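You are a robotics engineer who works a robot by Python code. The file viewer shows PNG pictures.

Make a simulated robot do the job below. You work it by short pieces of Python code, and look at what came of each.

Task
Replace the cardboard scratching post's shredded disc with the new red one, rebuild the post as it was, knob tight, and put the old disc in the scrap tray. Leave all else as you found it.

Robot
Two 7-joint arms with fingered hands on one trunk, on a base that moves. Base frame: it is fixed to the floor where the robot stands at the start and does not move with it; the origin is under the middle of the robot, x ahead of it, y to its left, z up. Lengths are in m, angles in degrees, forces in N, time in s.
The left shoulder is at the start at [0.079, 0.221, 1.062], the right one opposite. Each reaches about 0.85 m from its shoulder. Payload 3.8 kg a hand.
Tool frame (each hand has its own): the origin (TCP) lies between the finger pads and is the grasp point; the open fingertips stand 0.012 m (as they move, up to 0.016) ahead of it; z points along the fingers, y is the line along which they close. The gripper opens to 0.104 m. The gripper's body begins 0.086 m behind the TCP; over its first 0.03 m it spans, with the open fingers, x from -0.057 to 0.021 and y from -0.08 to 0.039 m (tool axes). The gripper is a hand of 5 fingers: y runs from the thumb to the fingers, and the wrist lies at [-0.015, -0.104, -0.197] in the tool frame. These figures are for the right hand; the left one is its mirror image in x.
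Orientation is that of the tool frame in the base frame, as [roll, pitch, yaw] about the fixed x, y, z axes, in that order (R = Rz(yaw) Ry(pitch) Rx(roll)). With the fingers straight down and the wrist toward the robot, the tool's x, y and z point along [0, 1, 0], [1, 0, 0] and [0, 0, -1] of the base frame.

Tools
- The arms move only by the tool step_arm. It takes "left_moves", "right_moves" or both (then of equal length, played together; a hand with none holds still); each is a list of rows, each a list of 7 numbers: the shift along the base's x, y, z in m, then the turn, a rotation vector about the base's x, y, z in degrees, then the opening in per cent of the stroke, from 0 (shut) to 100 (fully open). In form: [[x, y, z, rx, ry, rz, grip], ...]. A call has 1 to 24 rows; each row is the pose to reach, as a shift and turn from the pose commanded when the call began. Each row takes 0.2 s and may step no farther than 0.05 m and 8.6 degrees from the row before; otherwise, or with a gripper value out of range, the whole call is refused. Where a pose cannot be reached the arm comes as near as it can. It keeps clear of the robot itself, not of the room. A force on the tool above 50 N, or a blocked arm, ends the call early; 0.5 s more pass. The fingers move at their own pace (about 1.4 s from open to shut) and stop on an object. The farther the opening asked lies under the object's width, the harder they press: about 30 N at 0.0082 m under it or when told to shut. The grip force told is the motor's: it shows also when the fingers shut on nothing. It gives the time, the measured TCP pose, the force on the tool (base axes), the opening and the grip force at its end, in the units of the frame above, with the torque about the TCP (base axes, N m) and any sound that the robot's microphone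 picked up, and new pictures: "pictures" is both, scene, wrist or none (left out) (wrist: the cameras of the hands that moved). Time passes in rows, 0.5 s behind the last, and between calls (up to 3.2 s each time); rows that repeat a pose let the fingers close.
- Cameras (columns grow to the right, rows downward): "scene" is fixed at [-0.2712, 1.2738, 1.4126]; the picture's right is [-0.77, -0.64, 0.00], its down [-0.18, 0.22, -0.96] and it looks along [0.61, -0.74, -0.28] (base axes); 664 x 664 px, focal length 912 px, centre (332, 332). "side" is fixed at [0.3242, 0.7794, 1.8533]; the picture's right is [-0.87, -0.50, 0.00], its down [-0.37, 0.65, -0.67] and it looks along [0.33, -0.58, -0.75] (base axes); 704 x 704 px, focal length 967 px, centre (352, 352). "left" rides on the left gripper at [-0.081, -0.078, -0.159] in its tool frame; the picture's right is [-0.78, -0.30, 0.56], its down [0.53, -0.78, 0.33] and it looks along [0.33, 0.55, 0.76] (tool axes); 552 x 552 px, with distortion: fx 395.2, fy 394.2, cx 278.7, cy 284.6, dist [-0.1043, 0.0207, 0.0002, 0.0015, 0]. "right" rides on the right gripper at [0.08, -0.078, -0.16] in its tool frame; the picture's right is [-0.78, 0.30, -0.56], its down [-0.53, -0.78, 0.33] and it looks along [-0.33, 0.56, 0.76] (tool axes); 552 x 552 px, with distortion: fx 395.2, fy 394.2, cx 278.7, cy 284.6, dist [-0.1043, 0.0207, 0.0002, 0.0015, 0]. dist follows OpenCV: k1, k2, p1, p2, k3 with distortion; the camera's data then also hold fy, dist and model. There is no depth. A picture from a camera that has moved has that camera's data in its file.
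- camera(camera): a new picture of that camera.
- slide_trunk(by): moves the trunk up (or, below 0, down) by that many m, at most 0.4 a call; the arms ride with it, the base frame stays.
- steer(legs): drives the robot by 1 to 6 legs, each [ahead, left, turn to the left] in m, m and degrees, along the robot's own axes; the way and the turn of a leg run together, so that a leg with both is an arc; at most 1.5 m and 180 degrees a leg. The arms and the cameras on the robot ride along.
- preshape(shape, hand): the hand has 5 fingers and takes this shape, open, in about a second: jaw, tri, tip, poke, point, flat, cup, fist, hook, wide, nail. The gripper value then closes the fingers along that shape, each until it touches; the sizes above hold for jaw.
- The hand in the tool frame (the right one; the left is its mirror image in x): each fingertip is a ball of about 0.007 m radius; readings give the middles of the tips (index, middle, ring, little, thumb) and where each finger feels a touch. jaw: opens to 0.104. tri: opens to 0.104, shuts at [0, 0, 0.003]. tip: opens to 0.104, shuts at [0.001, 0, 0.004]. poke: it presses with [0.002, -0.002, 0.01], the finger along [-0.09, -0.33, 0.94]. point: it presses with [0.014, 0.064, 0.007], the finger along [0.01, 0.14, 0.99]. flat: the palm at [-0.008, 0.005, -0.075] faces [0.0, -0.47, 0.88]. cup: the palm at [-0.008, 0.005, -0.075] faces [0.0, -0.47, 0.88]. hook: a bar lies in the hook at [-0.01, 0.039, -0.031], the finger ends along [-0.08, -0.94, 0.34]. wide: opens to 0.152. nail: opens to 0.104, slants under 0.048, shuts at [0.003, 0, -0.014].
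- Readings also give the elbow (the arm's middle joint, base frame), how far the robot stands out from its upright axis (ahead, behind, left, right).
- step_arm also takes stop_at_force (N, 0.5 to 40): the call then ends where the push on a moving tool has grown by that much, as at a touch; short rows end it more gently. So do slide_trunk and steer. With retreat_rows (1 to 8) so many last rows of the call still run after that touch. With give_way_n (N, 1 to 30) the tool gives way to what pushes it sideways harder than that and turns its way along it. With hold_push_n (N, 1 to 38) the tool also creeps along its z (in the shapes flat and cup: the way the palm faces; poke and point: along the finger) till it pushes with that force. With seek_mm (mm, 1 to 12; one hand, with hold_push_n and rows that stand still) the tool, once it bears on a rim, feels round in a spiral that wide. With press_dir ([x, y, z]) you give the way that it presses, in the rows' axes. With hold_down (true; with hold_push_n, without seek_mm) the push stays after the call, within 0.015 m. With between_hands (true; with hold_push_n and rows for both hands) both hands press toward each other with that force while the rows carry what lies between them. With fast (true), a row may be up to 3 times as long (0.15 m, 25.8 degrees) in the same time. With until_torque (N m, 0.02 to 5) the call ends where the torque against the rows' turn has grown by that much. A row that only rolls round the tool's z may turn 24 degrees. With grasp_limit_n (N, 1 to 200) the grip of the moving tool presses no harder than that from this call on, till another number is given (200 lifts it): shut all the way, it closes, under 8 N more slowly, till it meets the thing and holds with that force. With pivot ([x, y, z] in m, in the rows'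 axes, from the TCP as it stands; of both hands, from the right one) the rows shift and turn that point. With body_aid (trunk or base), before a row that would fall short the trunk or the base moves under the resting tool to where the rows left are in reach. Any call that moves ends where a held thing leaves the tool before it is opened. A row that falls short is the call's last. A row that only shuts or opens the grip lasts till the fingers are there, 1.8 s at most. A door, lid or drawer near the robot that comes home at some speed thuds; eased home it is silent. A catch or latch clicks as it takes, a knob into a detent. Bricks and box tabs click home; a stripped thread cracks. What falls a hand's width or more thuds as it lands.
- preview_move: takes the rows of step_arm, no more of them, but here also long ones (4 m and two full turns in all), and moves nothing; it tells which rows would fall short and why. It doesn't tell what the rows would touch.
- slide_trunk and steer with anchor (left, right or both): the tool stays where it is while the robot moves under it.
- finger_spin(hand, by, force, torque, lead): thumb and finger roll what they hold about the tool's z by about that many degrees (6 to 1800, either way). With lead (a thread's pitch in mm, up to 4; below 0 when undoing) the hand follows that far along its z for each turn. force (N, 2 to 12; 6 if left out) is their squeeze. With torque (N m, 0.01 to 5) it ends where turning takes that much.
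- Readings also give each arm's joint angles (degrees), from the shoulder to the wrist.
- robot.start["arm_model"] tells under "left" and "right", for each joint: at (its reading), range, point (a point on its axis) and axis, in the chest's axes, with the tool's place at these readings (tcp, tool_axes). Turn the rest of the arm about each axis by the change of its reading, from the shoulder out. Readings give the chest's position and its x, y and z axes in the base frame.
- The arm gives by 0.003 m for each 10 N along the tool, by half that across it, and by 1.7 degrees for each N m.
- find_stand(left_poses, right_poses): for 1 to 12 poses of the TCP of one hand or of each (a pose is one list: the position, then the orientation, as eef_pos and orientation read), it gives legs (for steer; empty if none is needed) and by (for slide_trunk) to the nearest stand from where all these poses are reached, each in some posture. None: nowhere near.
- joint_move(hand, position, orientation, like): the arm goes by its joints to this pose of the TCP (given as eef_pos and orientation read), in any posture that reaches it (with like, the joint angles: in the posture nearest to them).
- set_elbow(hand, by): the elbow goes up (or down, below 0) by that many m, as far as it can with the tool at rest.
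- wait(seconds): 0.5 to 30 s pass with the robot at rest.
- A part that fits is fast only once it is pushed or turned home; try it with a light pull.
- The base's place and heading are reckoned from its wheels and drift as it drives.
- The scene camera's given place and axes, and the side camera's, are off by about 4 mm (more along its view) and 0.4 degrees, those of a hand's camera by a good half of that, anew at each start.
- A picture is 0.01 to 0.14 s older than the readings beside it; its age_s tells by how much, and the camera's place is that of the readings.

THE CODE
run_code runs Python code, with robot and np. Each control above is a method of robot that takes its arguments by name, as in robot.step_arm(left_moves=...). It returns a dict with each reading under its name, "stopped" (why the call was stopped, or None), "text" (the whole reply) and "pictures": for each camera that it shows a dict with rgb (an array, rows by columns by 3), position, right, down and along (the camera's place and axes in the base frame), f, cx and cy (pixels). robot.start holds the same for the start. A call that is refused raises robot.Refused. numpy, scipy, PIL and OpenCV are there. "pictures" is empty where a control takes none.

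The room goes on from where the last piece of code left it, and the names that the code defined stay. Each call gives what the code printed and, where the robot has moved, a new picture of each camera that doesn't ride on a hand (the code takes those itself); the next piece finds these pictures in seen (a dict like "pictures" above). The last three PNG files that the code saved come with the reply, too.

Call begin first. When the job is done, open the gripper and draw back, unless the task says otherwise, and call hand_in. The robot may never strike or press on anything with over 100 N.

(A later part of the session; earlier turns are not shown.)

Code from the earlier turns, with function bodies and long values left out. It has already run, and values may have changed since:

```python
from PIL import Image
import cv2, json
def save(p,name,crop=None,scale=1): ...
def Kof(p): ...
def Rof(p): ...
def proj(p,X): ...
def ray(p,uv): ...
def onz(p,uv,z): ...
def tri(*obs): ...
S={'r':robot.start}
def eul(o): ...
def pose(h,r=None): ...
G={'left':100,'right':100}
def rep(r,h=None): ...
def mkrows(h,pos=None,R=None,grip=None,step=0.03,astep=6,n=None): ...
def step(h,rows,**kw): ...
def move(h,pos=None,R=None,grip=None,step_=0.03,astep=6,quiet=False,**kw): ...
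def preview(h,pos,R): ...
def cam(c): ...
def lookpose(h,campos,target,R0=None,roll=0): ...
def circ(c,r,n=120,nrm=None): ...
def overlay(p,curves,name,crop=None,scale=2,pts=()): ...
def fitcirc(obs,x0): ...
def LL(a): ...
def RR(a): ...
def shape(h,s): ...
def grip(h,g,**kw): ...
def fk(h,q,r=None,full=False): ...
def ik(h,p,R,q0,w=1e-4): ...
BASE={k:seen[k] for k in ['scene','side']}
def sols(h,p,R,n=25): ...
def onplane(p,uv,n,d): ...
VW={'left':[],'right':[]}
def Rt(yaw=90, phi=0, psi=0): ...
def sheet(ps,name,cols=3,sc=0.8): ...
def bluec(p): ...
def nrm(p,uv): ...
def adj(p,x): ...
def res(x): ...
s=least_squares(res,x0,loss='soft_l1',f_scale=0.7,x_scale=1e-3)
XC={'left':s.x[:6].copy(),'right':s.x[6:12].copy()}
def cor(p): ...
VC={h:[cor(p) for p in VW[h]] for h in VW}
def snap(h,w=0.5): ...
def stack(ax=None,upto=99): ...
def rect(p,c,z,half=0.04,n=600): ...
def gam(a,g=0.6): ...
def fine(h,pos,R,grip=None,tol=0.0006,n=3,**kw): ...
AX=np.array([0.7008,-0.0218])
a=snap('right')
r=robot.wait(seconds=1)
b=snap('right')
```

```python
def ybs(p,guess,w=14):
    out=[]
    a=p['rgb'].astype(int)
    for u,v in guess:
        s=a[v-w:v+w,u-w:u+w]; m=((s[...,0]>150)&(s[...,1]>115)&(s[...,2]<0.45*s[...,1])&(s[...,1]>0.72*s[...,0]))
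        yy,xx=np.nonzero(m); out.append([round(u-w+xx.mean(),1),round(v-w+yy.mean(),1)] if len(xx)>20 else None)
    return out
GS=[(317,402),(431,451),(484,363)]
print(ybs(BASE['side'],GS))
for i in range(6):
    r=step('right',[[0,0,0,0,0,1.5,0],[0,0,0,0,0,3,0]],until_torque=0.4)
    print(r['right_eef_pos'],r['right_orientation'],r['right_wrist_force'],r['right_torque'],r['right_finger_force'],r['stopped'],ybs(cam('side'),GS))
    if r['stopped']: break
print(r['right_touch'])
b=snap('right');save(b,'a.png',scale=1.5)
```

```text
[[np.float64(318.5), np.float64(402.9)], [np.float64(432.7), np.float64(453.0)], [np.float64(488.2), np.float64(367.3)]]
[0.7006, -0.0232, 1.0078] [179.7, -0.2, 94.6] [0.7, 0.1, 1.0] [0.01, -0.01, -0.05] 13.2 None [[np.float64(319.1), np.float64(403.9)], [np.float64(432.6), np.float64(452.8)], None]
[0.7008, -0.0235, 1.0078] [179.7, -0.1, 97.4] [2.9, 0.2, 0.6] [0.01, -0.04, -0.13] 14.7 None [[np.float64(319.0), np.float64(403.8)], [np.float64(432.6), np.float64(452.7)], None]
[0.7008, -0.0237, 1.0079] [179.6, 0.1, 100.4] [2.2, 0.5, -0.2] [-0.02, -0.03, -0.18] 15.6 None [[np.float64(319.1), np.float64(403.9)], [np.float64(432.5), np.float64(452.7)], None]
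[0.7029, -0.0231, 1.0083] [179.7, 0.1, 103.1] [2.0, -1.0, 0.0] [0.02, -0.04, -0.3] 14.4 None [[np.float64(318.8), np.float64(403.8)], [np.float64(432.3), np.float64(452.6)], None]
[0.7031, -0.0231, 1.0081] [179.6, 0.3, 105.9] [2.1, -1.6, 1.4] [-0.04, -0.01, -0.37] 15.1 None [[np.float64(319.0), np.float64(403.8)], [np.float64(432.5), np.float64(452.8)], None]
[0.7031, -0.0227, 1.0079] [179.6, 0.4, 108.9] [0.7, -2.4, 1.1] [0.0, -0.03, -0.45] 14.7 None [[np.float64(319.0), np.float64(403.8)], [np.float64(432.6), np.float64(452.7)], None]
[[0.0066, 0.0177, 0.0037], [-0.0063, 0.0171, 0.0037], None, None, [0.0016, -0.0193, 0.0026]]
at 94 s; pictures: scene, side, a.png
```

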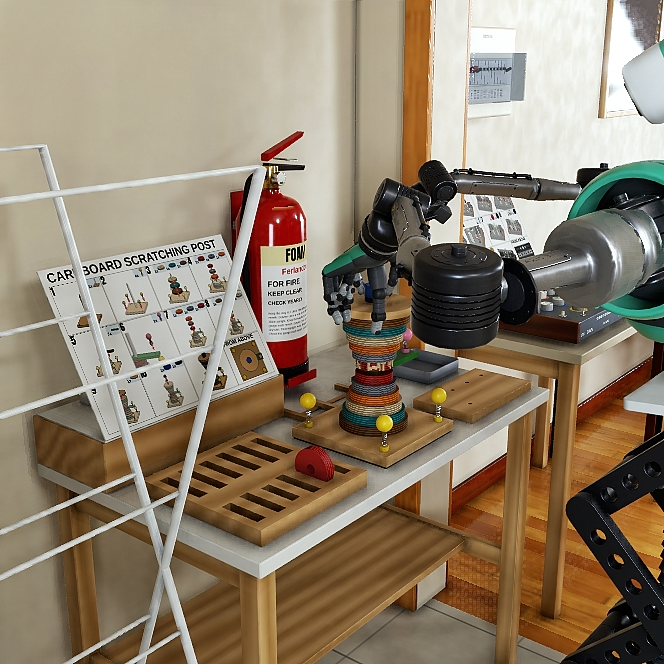

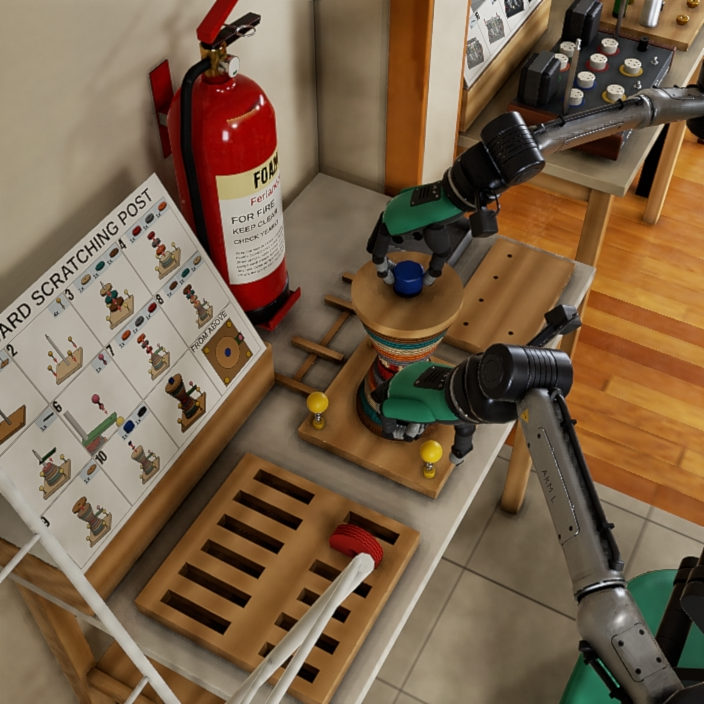

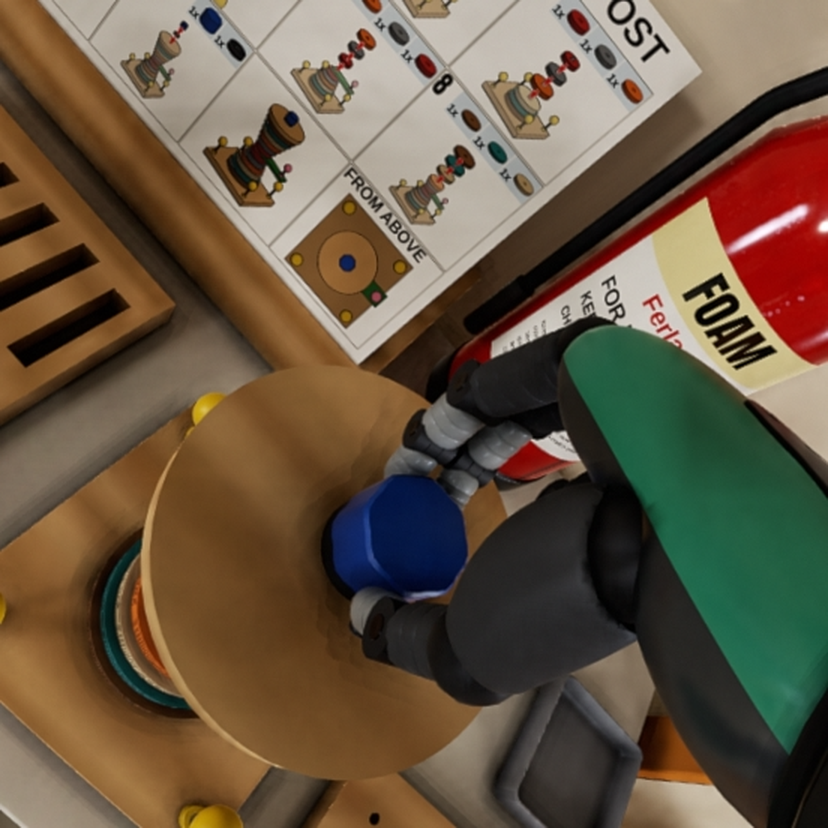

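```python
def knobrect(p,z=1.016): return gam(rect(p,AX,z,0.035,450))
k0=knobrect(b)
r=step('right',[[0,0,0,0,0,0,0]]*3,grasp_limit_n=30);rep(r,'right')
for i in range(6):
    r=step('right',[[0,0,0,0,0,1.5,0],[0,0,0,0,0,3,0]],until_torque=0.4)
    print(r['right_eef_pos'],r['right_orientation'],r['right_wrist_force'],r['right_torque'],r['right_finger_force'],r['stopped'],np.array(ybs(cam('side'),GS[:2])).ravel())
    if r['stopped'] or abs(r['right_torque'][2])>0.8: break
print(r['right_touch'])
b=snap('right');Image.fromarray(np.hstack([k0,knobrect(b)])).save('a.png')
```

```text
right t 95.1 pos [0.7028, -0.0226, 1.0078] ori [179.6, 0.2, 108.6] F [0.5, -1.2, 1.6] T [0.0, -0.02, -0.48] w 0.0276 ff 29.6 q [89.5, 22.2, -80.7, 84.9, 57.4, -69.7, 46.5] elb [0.4246, -0.3445, 1.1711]
[0.7027, -0.0226, 1.008] [179.7, 0.1, 111.8] [1.0, -2.0, -0.3] [-0.01, -0.06, -0.54] 29.6 None [319.1 403.8 432.5 452.8]
[0.7007, -0.0231, 1.0082] [179.5, 0.1, 115.0] [2.5, -0.5, 0.8] [0.06, -0.05, -0.5] 29.4 None [319.1 403.9 432.5 452.9]
[0.6998, -0.0221, 1.0083] [179.7, 0.3, 118.0] [1.2, 0.7, 0.3] [0.03, -0.05, -0.43] 30.1 None [319.1 403.8 432.5 452.8]
[0.6999, -0.0221, 1.0083] [179.5, 0.3, 121.0] [0.9, 0.9, -0.7] [0.01, -0.03, -0.39] 30.2 None [319.1 403.8 432.6 452.7]
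[0.7, -0.0221, 1.0084] [179.8, 0.3, 124.3] [1.6, 1.8, -0.1] [0.03, -0.08, -0.35] 29.8 None [318.8 403.8 432.3 452.6]
[0.7001, -0.0222, 1.0085] [179.6, 0.1, 127.1] [2.7, 1.2, 0.0] [0.06, -0.04, -0.35] 30.2 None [319.1 403.7 432.5 452.6]
[[0.0083, 0.0177, 0.0039], [-0.0071, 0.0181, 0.0043], None, None, [-0.0011, -0.0202, 0.003]]
at 100 s; pictures: scene, side, a.png
```

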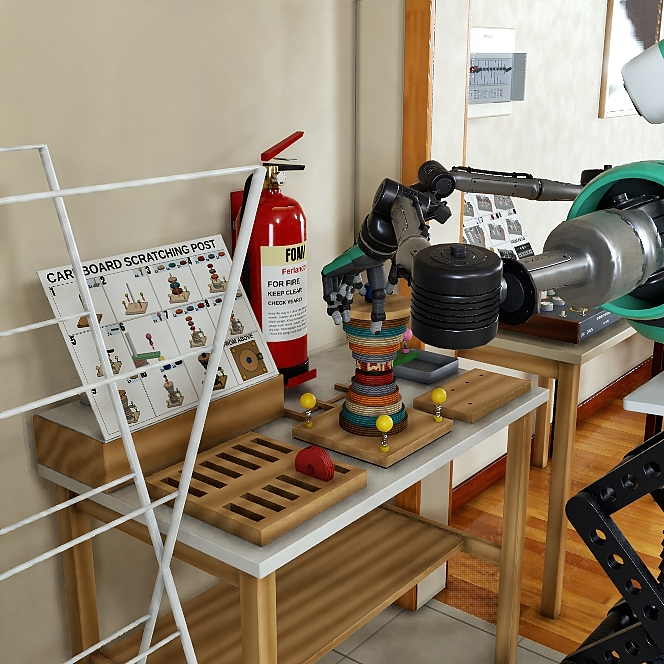

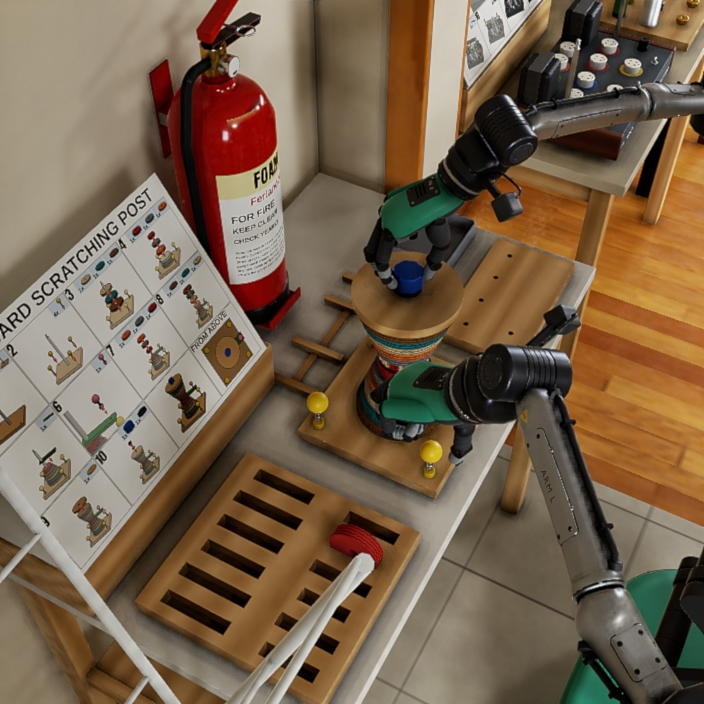

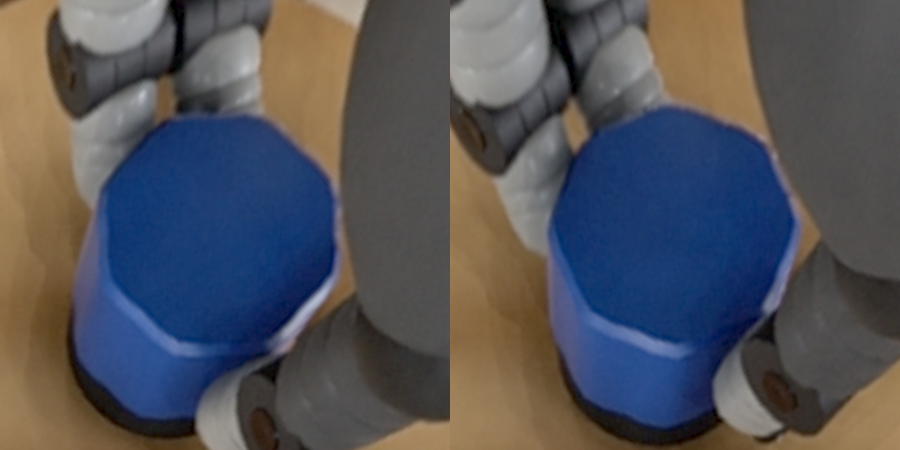

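```python
for i in range(11):
    r=step('right',[[0,0,0,0,0,2.5,0],[0,0,0,0,0,5,0]],until_torque=0.4)
    print(r['right_eef_pos'],r['right_orientation'],r['right_wrist_force'],r['right_torque'],r['right_finger_force'],r['stopped'])
    if r['stopped'] or abs(r['right_torque'][2])>0.8: break
print(r['text'])
b=snap('right');Image.fromarray(np.hstack([k0,knobrect(b)])).save('a.png')
```

```text
[0.7021, -0.022, 1.0078] [179.6, 0.1, 131.9] [3.5, 0.0, 0.4] [0.03, -0.03, -0.33] 30.5 None
[0.7021, -0.0219, 1.0078] [179.6, 0.1, 137.2] [2.9, 0.9, 0.0] [0.05, -0.01, -0.29] 29.7 None
[0.7021, -0.0217, 1.0078] [179.6, 0.1, 142.3] [2.8, 0.2, -0.1] [0.02, 0.0, -0.26] 30.4 None
[0.7021, -0.0216, 1.0078] [179.4, 0.0, 147.2] [1.3, 1.6, -0.5] [0.01, 0.01, -0.2] 29.8 None
[0.702, -0.0216, 1.0079] [179.4, 0.0, 152.4] [2.1, 2.1, -0.1] [0.03, -0.03, -0.18] 30.5 None
[0.7021, -0.0216, 1.0078] [179.5, -0.1, 157.5] [4.0, 3.4, 0.1] [0.08, -0.04, -0.15] 29.6 None
[0.7022, -0.0216, 1.008] [179.2, 0.0, 162.5] [3.7, 3.1, 0.0] [0.04, -0.03, -0.1] 30.0 None
[0.7007, -0.0212, 1.0093] [179.6, 0.1, 167.8] [3.7, 2.9, 0.4] [0.07, -0.02, -0.13] 29.9 None
[0.7008, -0.0211, 1.0093] [179.4, 0.2, 172.6] [4.9, 3.6, 0.3] [0.03, -0.01, -0.11] 30.0 None
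[0.7008, -0.021, 1.0092] [179.4, 0.0, 177.5] [4.4, 2.0, 1.0] [0.01, 0.0, -0.07] 30.6 None
[0.7008, -0.0209, 1.0093] [179.5, 0.2, -177.4] [4.5, 3.1, -1.3] [0.04, -0.04, -0.08] 30.3 None
t: 108.7
left_eef_pos: [0.5636, 0.2022, 1.0201]
left_orientation: [180.0, 0.5, 80.2]
left_wrist_force: [-0.4, -1.1, 0.4]
left_torque: [-0.02, 0.02, -0.01]
left_grip_width: 0.063
left_finger_force: 0.0
left_shape: tri
left_fingertips: [[-0.008, 0.0376, 0.0044], [0.0091, 0.0376, 0.004], [0.0252, -0.0075, -0.0559], [0.0364, -0.0082, -0.0617], [0.0004, -0.0394, 0.0028]]
left_joint angles: [67.8, 78.1, -56.4, 128.9, 66.2, -69.7, 41.8]
left_elbow: [0.2225, 0.459, 1.1736]
right_eef_pos: [0.7008, -0.0209, 1.0093]
right_orientation: [179.5, 0.2, -177.4]
right_wrist_force: [4.5, 3.1, -1.3]
right_torque: [0.04, -0.04, -0.08]
right_grip_width: 0.0266
right_finger_force: 30.3
right_shape: tri
right_fingertips: [[0.0098, 0.0216, 0.0043], [-0.0088, 0.0206, 0.0045], [-0.0257, -0.0047, -0.0652], [-0.0372, -0.0044, -0.07], [0.0012, -0.0238, 0.0034]]
right_touch: [[0.0078, 0.0186, 0.0041], [-0.0079, 0.0182, 0.0036], -, -, [0.0007, -0.02, 0.0026]]
right_joint angles: [86.1, 10.6, -66.2, 48.5, 100.0, -79.6, -58.5]
right_elbow: [0.4338, -0.2868, 1.1622]
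right joints allow a turn about the tool's z of: [170.0, -10.0]
trunk travel left (down, up): [-0.27, 0.187]
robot x, y, heading: [0.1066, -0.0399, 0.2]
stands out: [0.664, 0.372, 0.574, 0.332]
chest position: [0.1065, -0.0395, 1.1985]
chest axes: [[0.9956, 0.002, -0.0942], [-0.0021, 1.0, -0.0008], [0.0942, 0.001, 0.9956]]
at 109 s; pictures: scene, side, a.png
```

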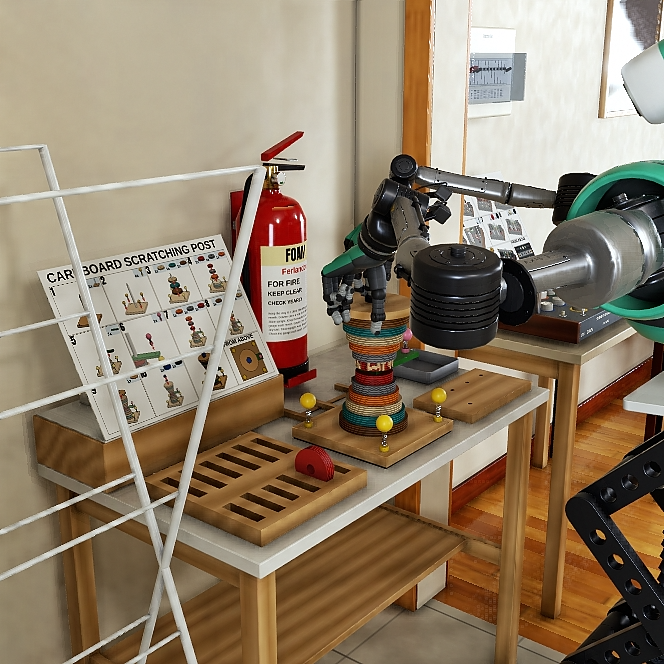

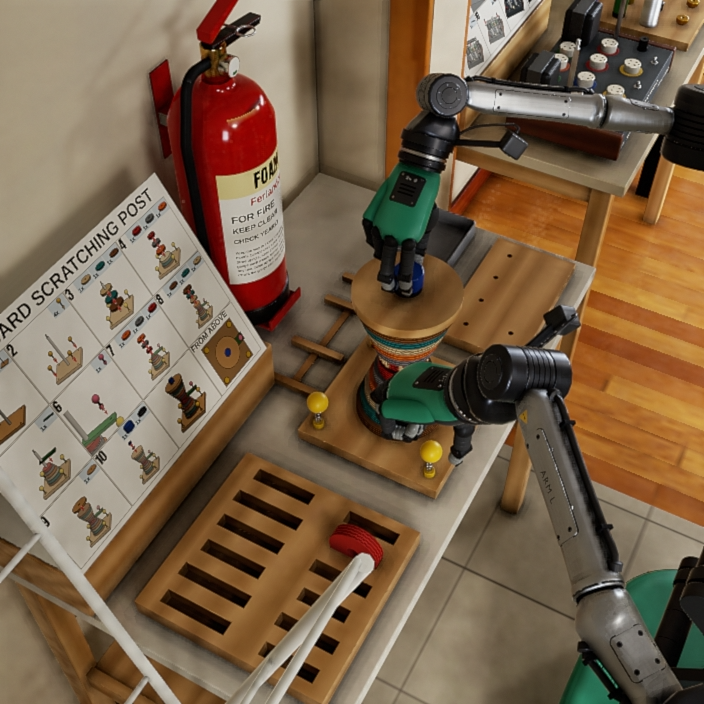

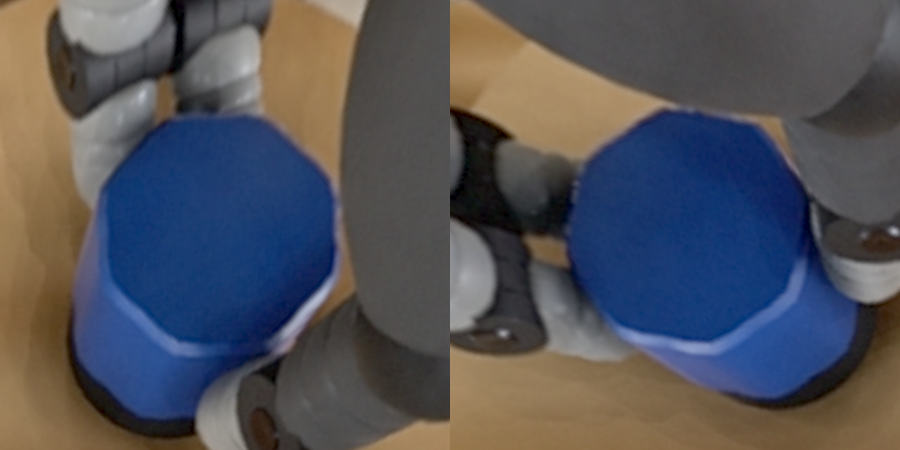

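```python
def still(h,n=4,**kw):
    return step(h,[[0,0,0,0,0,0,G[h]]]*n,**kw)
def roll(h,deg,dz=0,per=12,**kw):
    N=int(np.ceil(abs(deg)/per)); return step(h,[[0,0,dz*(i+1)/N,0,0,deg*(i+1)/N,G[h]] for i in range(N)],**kw)
def pull(h,dz=0.004):
    r=step(h,[[0,0,dz/2,0,0,0,G[h]]]+[[0,0,dz,0,0,0,G[h]]]*5); return r
r=pull('right');print(r['right_eef_pos'],r['right_mean force'],r['right_fingertips'],r['right_touch'])
r=pull('right',-0.004);print(r['right_eef_pos'],r['right_mean force'])
TURN=80
grip('right',58)
roll('right',-102.5)
fine('right',np.r_[0.7005,-0.0218,1.009],Rt(80))
def stroke():
    global TURN
    r=step('right',[[0,0,0,0,0,0,0]]*2,grasp_limit_n=14)
    r=roll('right',90,0.0005,until_torque=0.4);TURN+=90
    print(TURN,r['right_eef_pos'],r['right_orientation'],r['right_wrist_force'],r['right_torque'],r['stopped'])
    r=pull('right');f=r['right_mean force'];print('  pull',r['right_eef_pos'],f,r['right_touch'])
    if f[2]>-2: return True
    pull('right',-0.004); grip('right',58); roll('right',-90); return False
for i in range(3):
    if stroke(): print('free?');break
b=snap('right');a=snap('left');sheet([a,b],'a.png',2,1.3)
```

```text
[0.7002, -0.0209, 1.0096] [2.77, 3.92, -6.42] [[0.0084, 0.0219, 0.0044], [-0.0084, 0.0221, 0.0042], [-0.0257, -0.0047, -0.0652], [-0.0372, -0.0044, -0.07], [0.0004, -0.0236, 0.0028]] [[0.0077, 0.018, 0.004], [-0.0082, 0.0182, 0.0045], None, None, [-0.0002, -0.0189, 0.0018]]
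[0.7004, -0.0209, 1.0093] [0.13, 2.47, 0.3]
170 [0.7023, -0.0219, 1.0085] [179.5, 0.0, 169.8] [3.6, 3.0, -1.4] [-0.02, 0.0, -0.05] None
  pull [0.7023, -0.0219, 1.0089] [2.75, 2.81, -5.15] [[0.0083, 0.0188, 0.0041], [-0.0065, 0.0185, 0.0039], None, None, [0.0005, -0.0202, 0.0036]]
260 [0.7006, -0.0228, 1.0098] [179.6, -0.2, 169.9] [5.0, 2.1, 1.4] [-0.02, -0.04, -0.03] None
  pull [0.7033, -0.0223, 1.0108] [3.66, 3.59, -5.75] [[0.0083, 0.0194, 0.0046], [-0.0055, 0.0181, 0.0037], None, None, [0.0002, -0.0199, 0.003]]
350 [0.7015, -0.0213, 1.0095] [179.3, 0.1, 169.9] [4.7, 3.7, -1.0] [0.04, 0.0, -0.01] None
  pull [0.7018, -0.0216, 1.0102] [2.44, 2.31, -4.41] [[0.0074, 0.0188, 0.0049], [-0.0071, 0.0166, 0.005], None, None, [0.0014, -0.0199, 0.0028]]
at 152 s; pictures: scene, side, a.png
```

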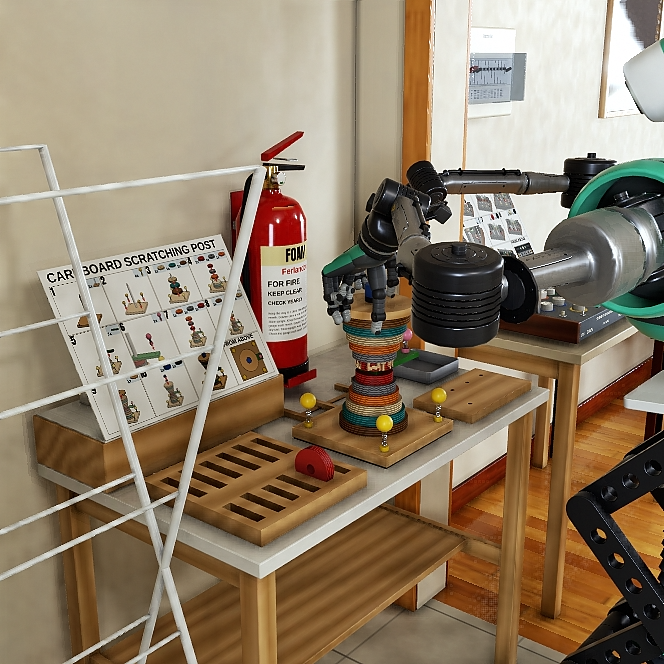

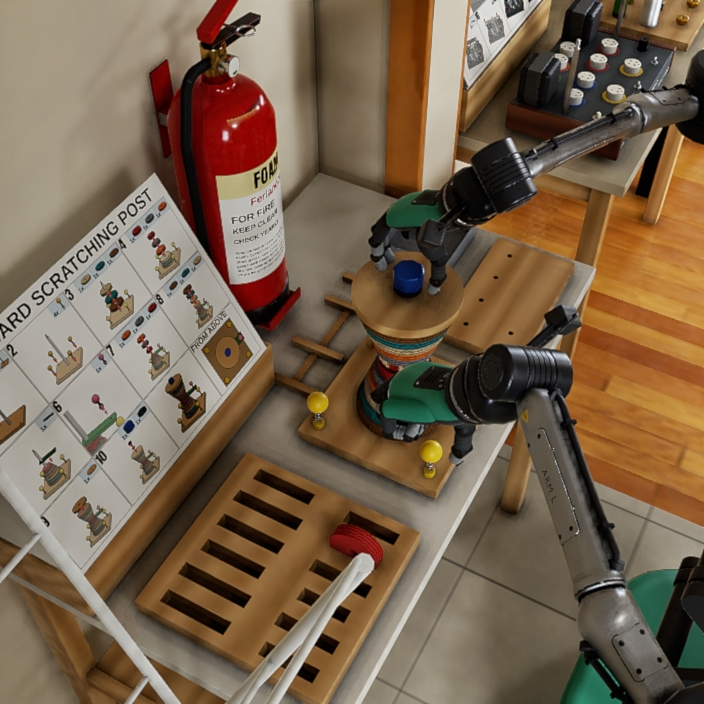

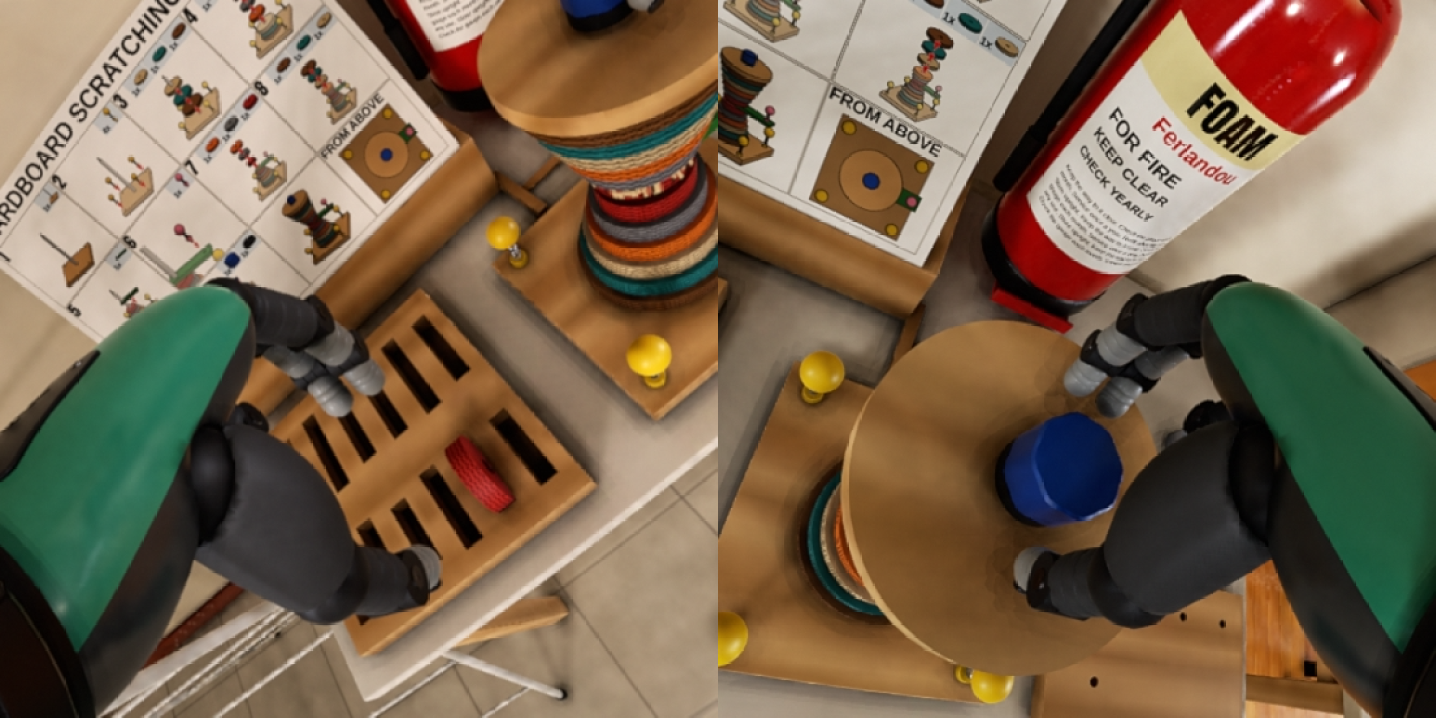

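```python
pl,Rl=lookpose('left',[0.56,0.26,1.06],[0.72,0.02,0.93])
print(pl,Rl.as_euler('xyz',degrees=True))
move('left',pl,Rl)
def kview():
    a=snap('left',0); uv=proj(a,[*AX,1.0])[0].astype(int)
    return cv2.resize(a['rgb'][uv[1]-50:uv[1]+40,uv[0]-45:uv[0]+45],None,fx=4,fy=4,interpolation=cv2.INTER_CUBIC)
def stroke():
    global TURN
    r=step('right',[[0,0,0,0,0,0,0]]*2,grasp_limit_n=14)
    r=step('right',[[0.0012*(i+1)/8,0.0012*(i+1)/8,0.0005*(i+1)/8,0,0,90*(i+1)/8,0] for i in range(8)],until_torque=0.4);TURN+=90
    print(TURN,r['right_eef_pos'],r['right_orientation'],r['right_wrist_force'],r['right_torque'],r['stopped'])
    r=pull('right');f=r['right_mean force'];print('  pull',r['right_eef_pos'],f,r['right_touch'])
    if f[2]>-2: return True
    pull('right',-0.004); grip('right',58)
    step('right',[[-0.0012*(i+1)/8,-0.0012*(i+1)/8,0,0,0,-90*(i+1)/8,58] for i in range(8)]); return False
KV=[kview()]
for i in range(4):
    fr=stroke(); KV.append(kview())
    if fr: print('free?');break
Image.fromarray(gam(np.hstack(KV[:1]+KV[-2:]),0.7)).save('a.png')
```

```text
[0.6491 0.1259 0.9476] [142.7264  33.0675  25.2854]
left t 154.6 pos [0.6468, 0.1244, 0.9463] ori [142.7, 32.9, 25.2] F [0.3, -0.2, -0.5] T [-0.03, -0.01, -0.04] w 0.063 ff 0.1 q [46.6, 49.5, -45.4, 74.7, 138.0, -59.2, -53.3] elb [0.2967, 0.3887, 1.057]
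440 [0.7024, -0.0217, 1.01] [179.6, -0.4, 169.8] [1.6, 1.2, 0.4] [-0.01, 0.02, -0.02] None
  pull [0.7032, -0.0214, 1.0112] [0.47, 2.18, -7.06] [[0.0078, 0.0176, 0.0041], [-0.0066, 0.0166, 0.0038], None, None, [0.0008, -0.0198, 0.0034]]
530 [0.7027, -0.0219, 1.0115] [179.7, -0.4, 169.8] [2.0, 2.0, 0.6] [0.0, -0.02, -0.04] None
  pull [0.7028, -0.0222, 1.0115] [0.69, 2.92, -5.63] [[0.0079, 0.0175, 0.0036], [-0.0062, 0.0184, 0.0034], None, None, [0.0012, -0.0211, 0.0031]]
620 [0.7026, -0.02, 1.0108] [179.8, -0.3, 169.9] [1.2, 0.3, -0.7] [0.03, 0.0, -0.04] None
  pull [0.7029, -0.0203, 1.0129] [0.03, 0.93, -8.47] [[0.0073, 0.0184, 0.0038], [-0.0056, 0.0177, 0.0037], None, None, [0.0008, -0.0198, 0.0032]]
710 [0.7033, -0.02, 1.0116] [179.7, -0.2, 169.9] [1.8, 1.0, 0.6] [0.0, -0.01, -0.05] None
  pull [0.7024, -0.0219, 1.0127] [-1.24, 0.48, -6.67] [[0.0081, 0.0175, 0.0036], [-0.007, 0.017, 0.0038], None, None, [0.0017, -0.0197, 0.0034]]
at 199 s; pictures: scene, side, a.png
```

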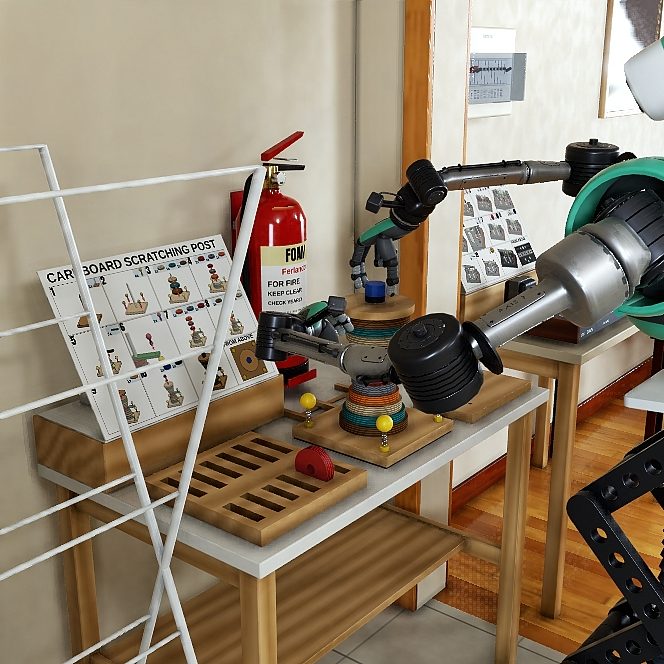

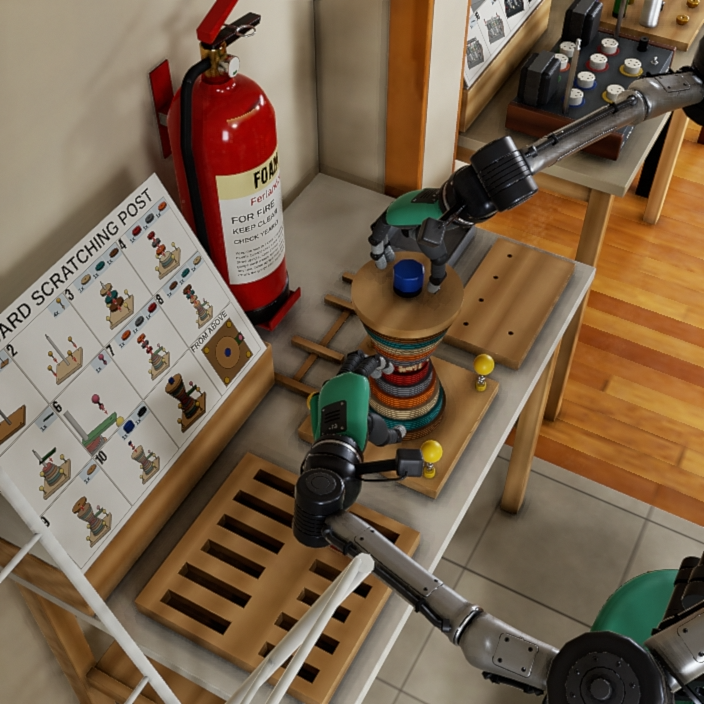

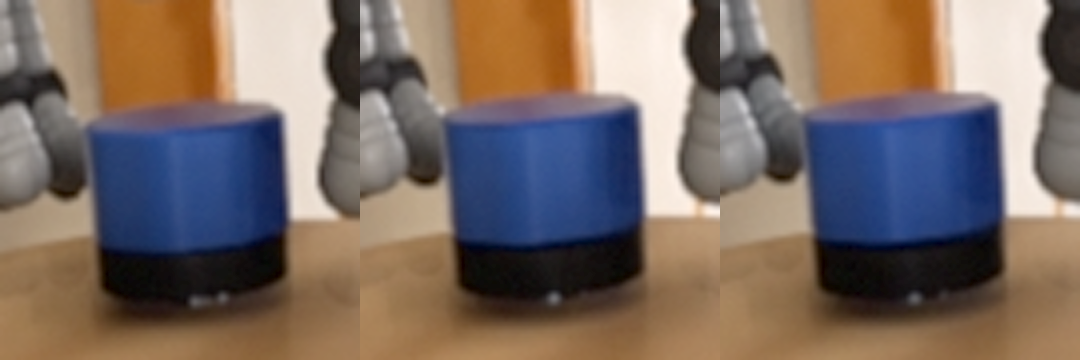

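```python
for i in range(8):
    fr=stroke(); KV.append(kview())
    if fr: print('free?');break
Image.fromarray(gam(np.hstack(KV[:1]+[KV[len(KV)//2]]+KV[-2:]),0.6)).save('a.png')
```

```text
800 [0.7024, -0.0206, 1.0123] [179.4, -0.3, 169.7] [3.1, 1.0, 1.8] [0.07, -0.02, -0.05] None
  pull [0.7025, -0.0222, 1.0141] [1.34, 1.38, -6.05] [[0.0072, 0.0194, 0.0038], [-0.0065, 0.0172, 0.0042], None, None, [0.001, -0.0199, 0.0027]]
890 [0.7028, -0.0218, 1.0134] [179.5, -0.4, 169.7] [3.1, 1.2, 0.4] [-0.01, -0.02, -0.04] None
  pull [0.7032, -0.0218, 1.0139] [2.72, 1.76, -4.95] [[0.0093, 0.0182, 0.0043], [-0.0051, 0.0166, 0.0043], None, None, [0.0007, -0.0197, 0.003]]
980 [0.703, -0.0214, 1.0132] [179.8, -0.5, 170.0] [3.4, -0.2, 0.7] [0.02, -0.04, -0.06] None
  pull [0.7034, -0.0228, 1.0137] [1.3, 0.58, -5.37] [[0.0083, 0.0193, 0.0041], [-0.0073, 0.0165, 0.0046], None, None, [0.0011, -0.0195, 0.0026]]
1070 [0.7032, -0.0217, 1.0144] [179.6, -0.5, 169.6] [0.8, 0.7, -0.8] [0.04, -0.01, -0.02] None
  pull [0.7023, -0.0213, 1.015] [-0.07, 1.78, -6.06] [[0.0087, 0.0183, 0.0043], [-0.0064, 0.0178, 0.0038], None, None, [0.002, -0.0203, 0.0027]]
1160 [0.7025, -0.022, 1.0143] [179.6, -0.3, 169.8] [2.4, 3.2, 0.6] [0.0, -0.02, -0.05] None
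  pull [0.7024, -0.0221, 1.0148] [-0.18, 3.04, -4.9] [[0.0088, 0.0183, 0.0043], [-0.0061, 0.016, 0.0043], None, None, [0.0016, -0.0211, 0.0034]]
1250 [0.7013, -0.021, 1.0142] [179.7, -0.2, 169.8] [1.3, -0.5, -0.6] [-0.05, -0.01, -0.04] None
  pull [0.7043, -0.0209, 1.0162] [-1.04, -0.51, -5.99] [[0.0077, 0.018, 0.0046], [-0.006, 0.0168, 0.0036], None, None, [0.0007, -0.0203, 0.0031]]
1340 [0.7024, -0.0204, 1.0149] [179.6, -0.5, 169.8] [0.6, 1.8, 1.6] [0.03, 0.02, -0.04] None
  pull [0.7023, -0.0214, 1.016] [-1.57, 2.31, -5.5] [[0.0092, 0.0182, 0.0044], [-0.0064, 0.0167, 0.0038], None, None, [0.0005, -0.0213, 0.0036]]
1430 [0.7037, -0.0191, 1.0161] [179.5, -0.2, 169.9] [0.9, 1.4, -1.0] [-0.03, -0.02, -0.05] None
  pull [0.7049, -0.0204, 1.017] [1.55, 2.84, -6.32] [[0.0074, 0.0174, 0.0042], [-0.0066, 0.0156, 0.0036], None, None, [0.0004, -0.021, 0.0029]]
at 286 s; pictures: scene, side, a.png
```

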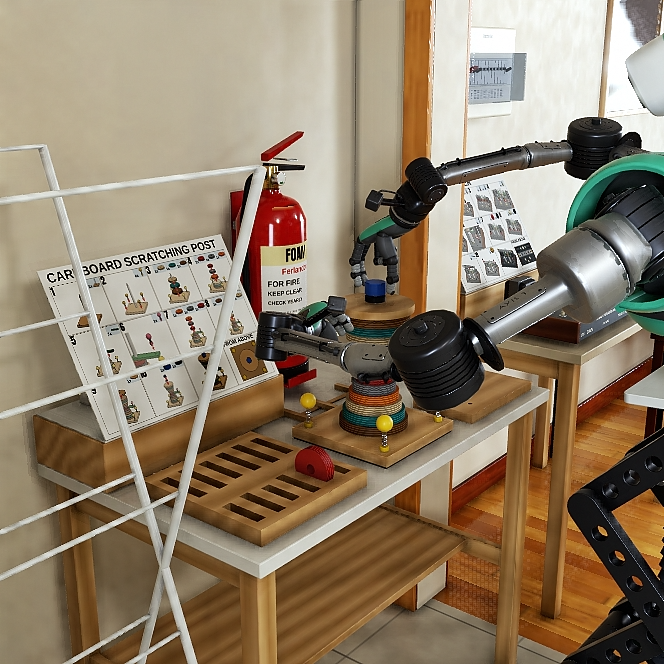

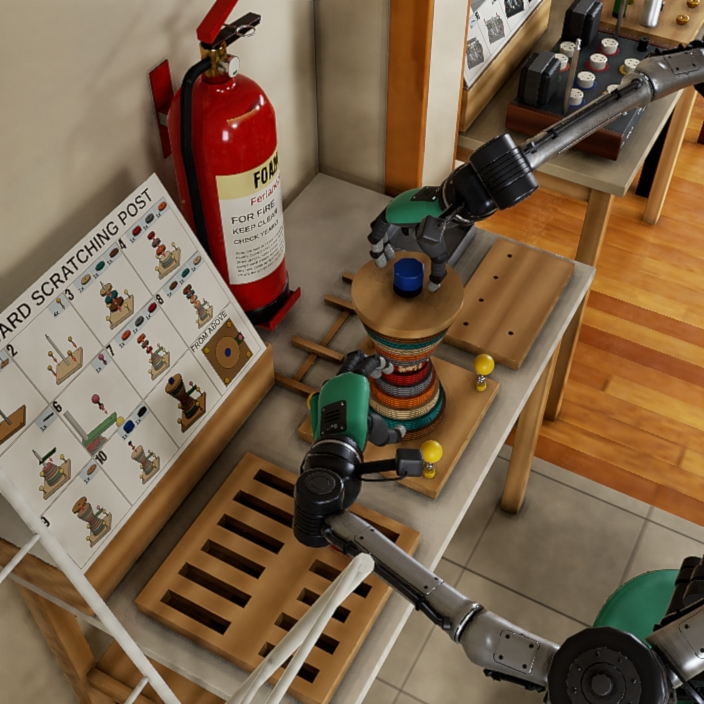

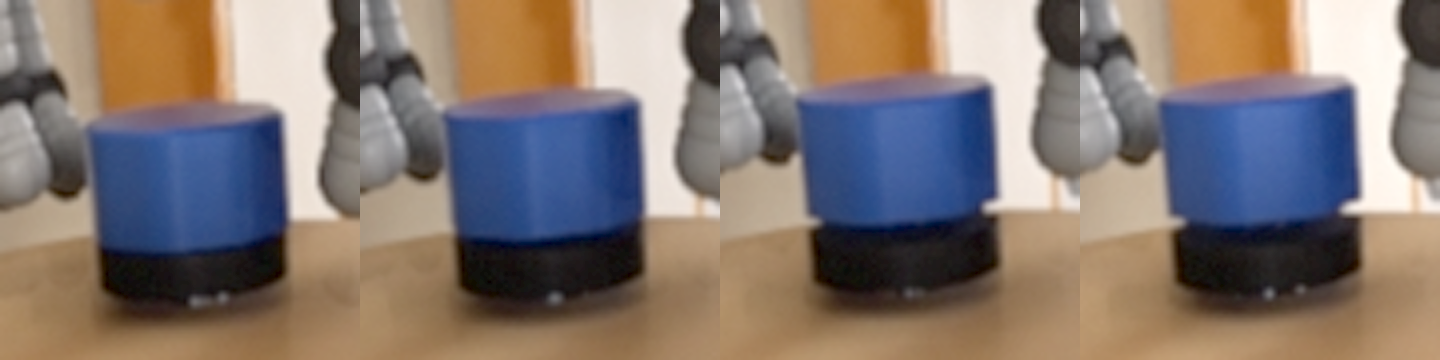

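```python
for i in range(8):
    fr=stroke(); KV.append(kview())
    if fr: print('free?');break
Image.fromarray(gam(np.hstack(KV[:1]+[KV[len(KV)//2]]+KV[-2:]),0.6)).save('a.png')
```

```text
1520 [0.7021, -0.0211, 1.0175] [179.9, -0.2, 169.9] [1.6, 1.7, 0.5] [0.01, -0.02, 0.02] None
  pull [0.7029, -0.0226, 1.0202] [-0.36, 2.19, -1.54] [[0.0069, 0.019, 0.0036], [-0.0082, 0.0175, 0.004], None, None, [0.001, -0.0195, 0.0029]]
free?
at 293 s; pictures: scene, side, a.png
```

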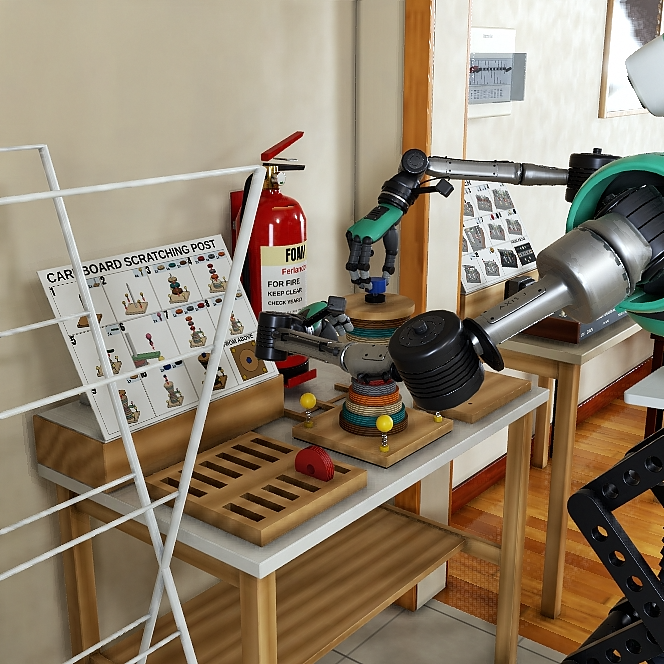

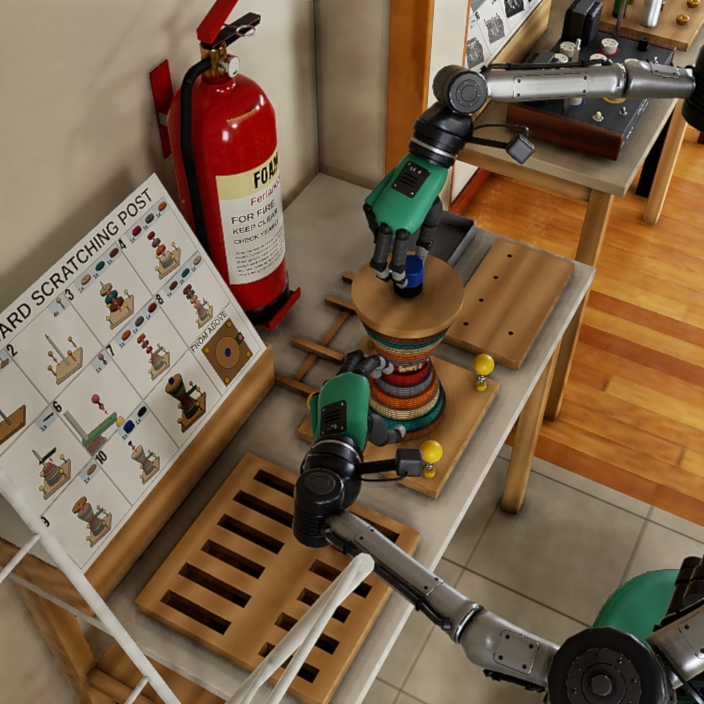

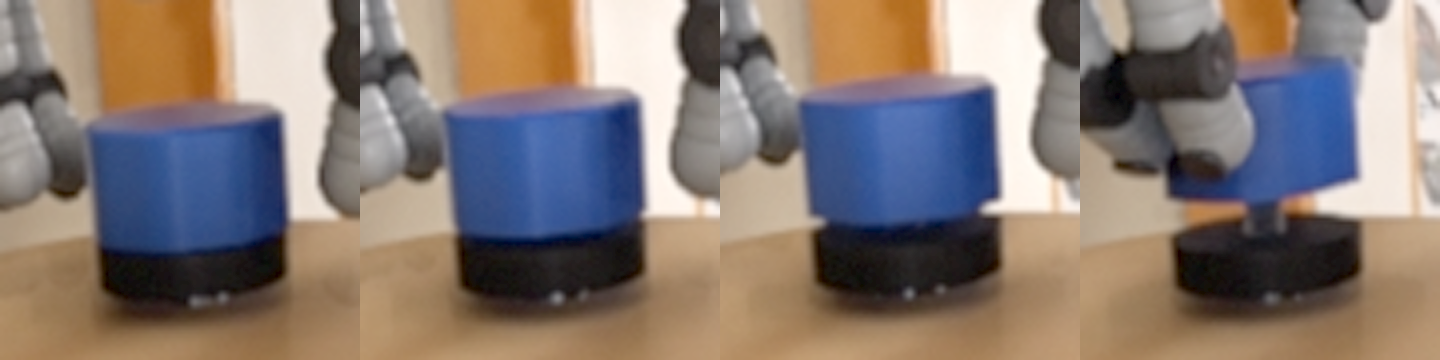

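```python
KNOB_OFF=pose('right')
r=step('right',[[0,0,0.002*(i+1),0,0,0,0] for i in range(6)],stop_at_force=5);rep(r,'right')
k1=kview()
r=step('right',[[0,0,0.006*(i+1),0,0,0,0] for i in range(6)],stop_at_force=5);rep(r,'right')
a=snap('left');b=snap('right')
uv=proj(a,[*AX,1.02])[0].astype(int)
save(gam(a['rgb'],0.7),'a.png',(uv[0]-70,uv[1]-70,uv[0]+70,uv[1]+70),6)
save(gam(b['rgb'],0.7),'b.png',(100,250,380,530),3)
KH=b
```

```text
right t 294.7 pos [0.7016, -0.0223, 1.0328] ori [179.9, -0.2, 169.8] F [0.2, 0.1, 0.3] T [-0.02, -0.02, 0.02] w 0.0313 ff 14.3 q [94.3, 17.0, -83.6, 57.7, 111.0, -66.7, -43.3] elb [0.4306, -0.3166, 1.2032]
right t 296.7 pos [0.7022, -0.0231, 1.0691] ori [179.9, -0.2, 169.8] F [0.8, -0.4, 0.4] T [-0.01, -0.02, 0.01] w 0.0313 ff 13.6 q [97.0, 16.2, -81.8, 56.3, 111.2, -70.1, -42.2] elb [0.4294, -0.3169, 1.2176]
at 298 s; pictures: scene, side, a.png, b.png
```

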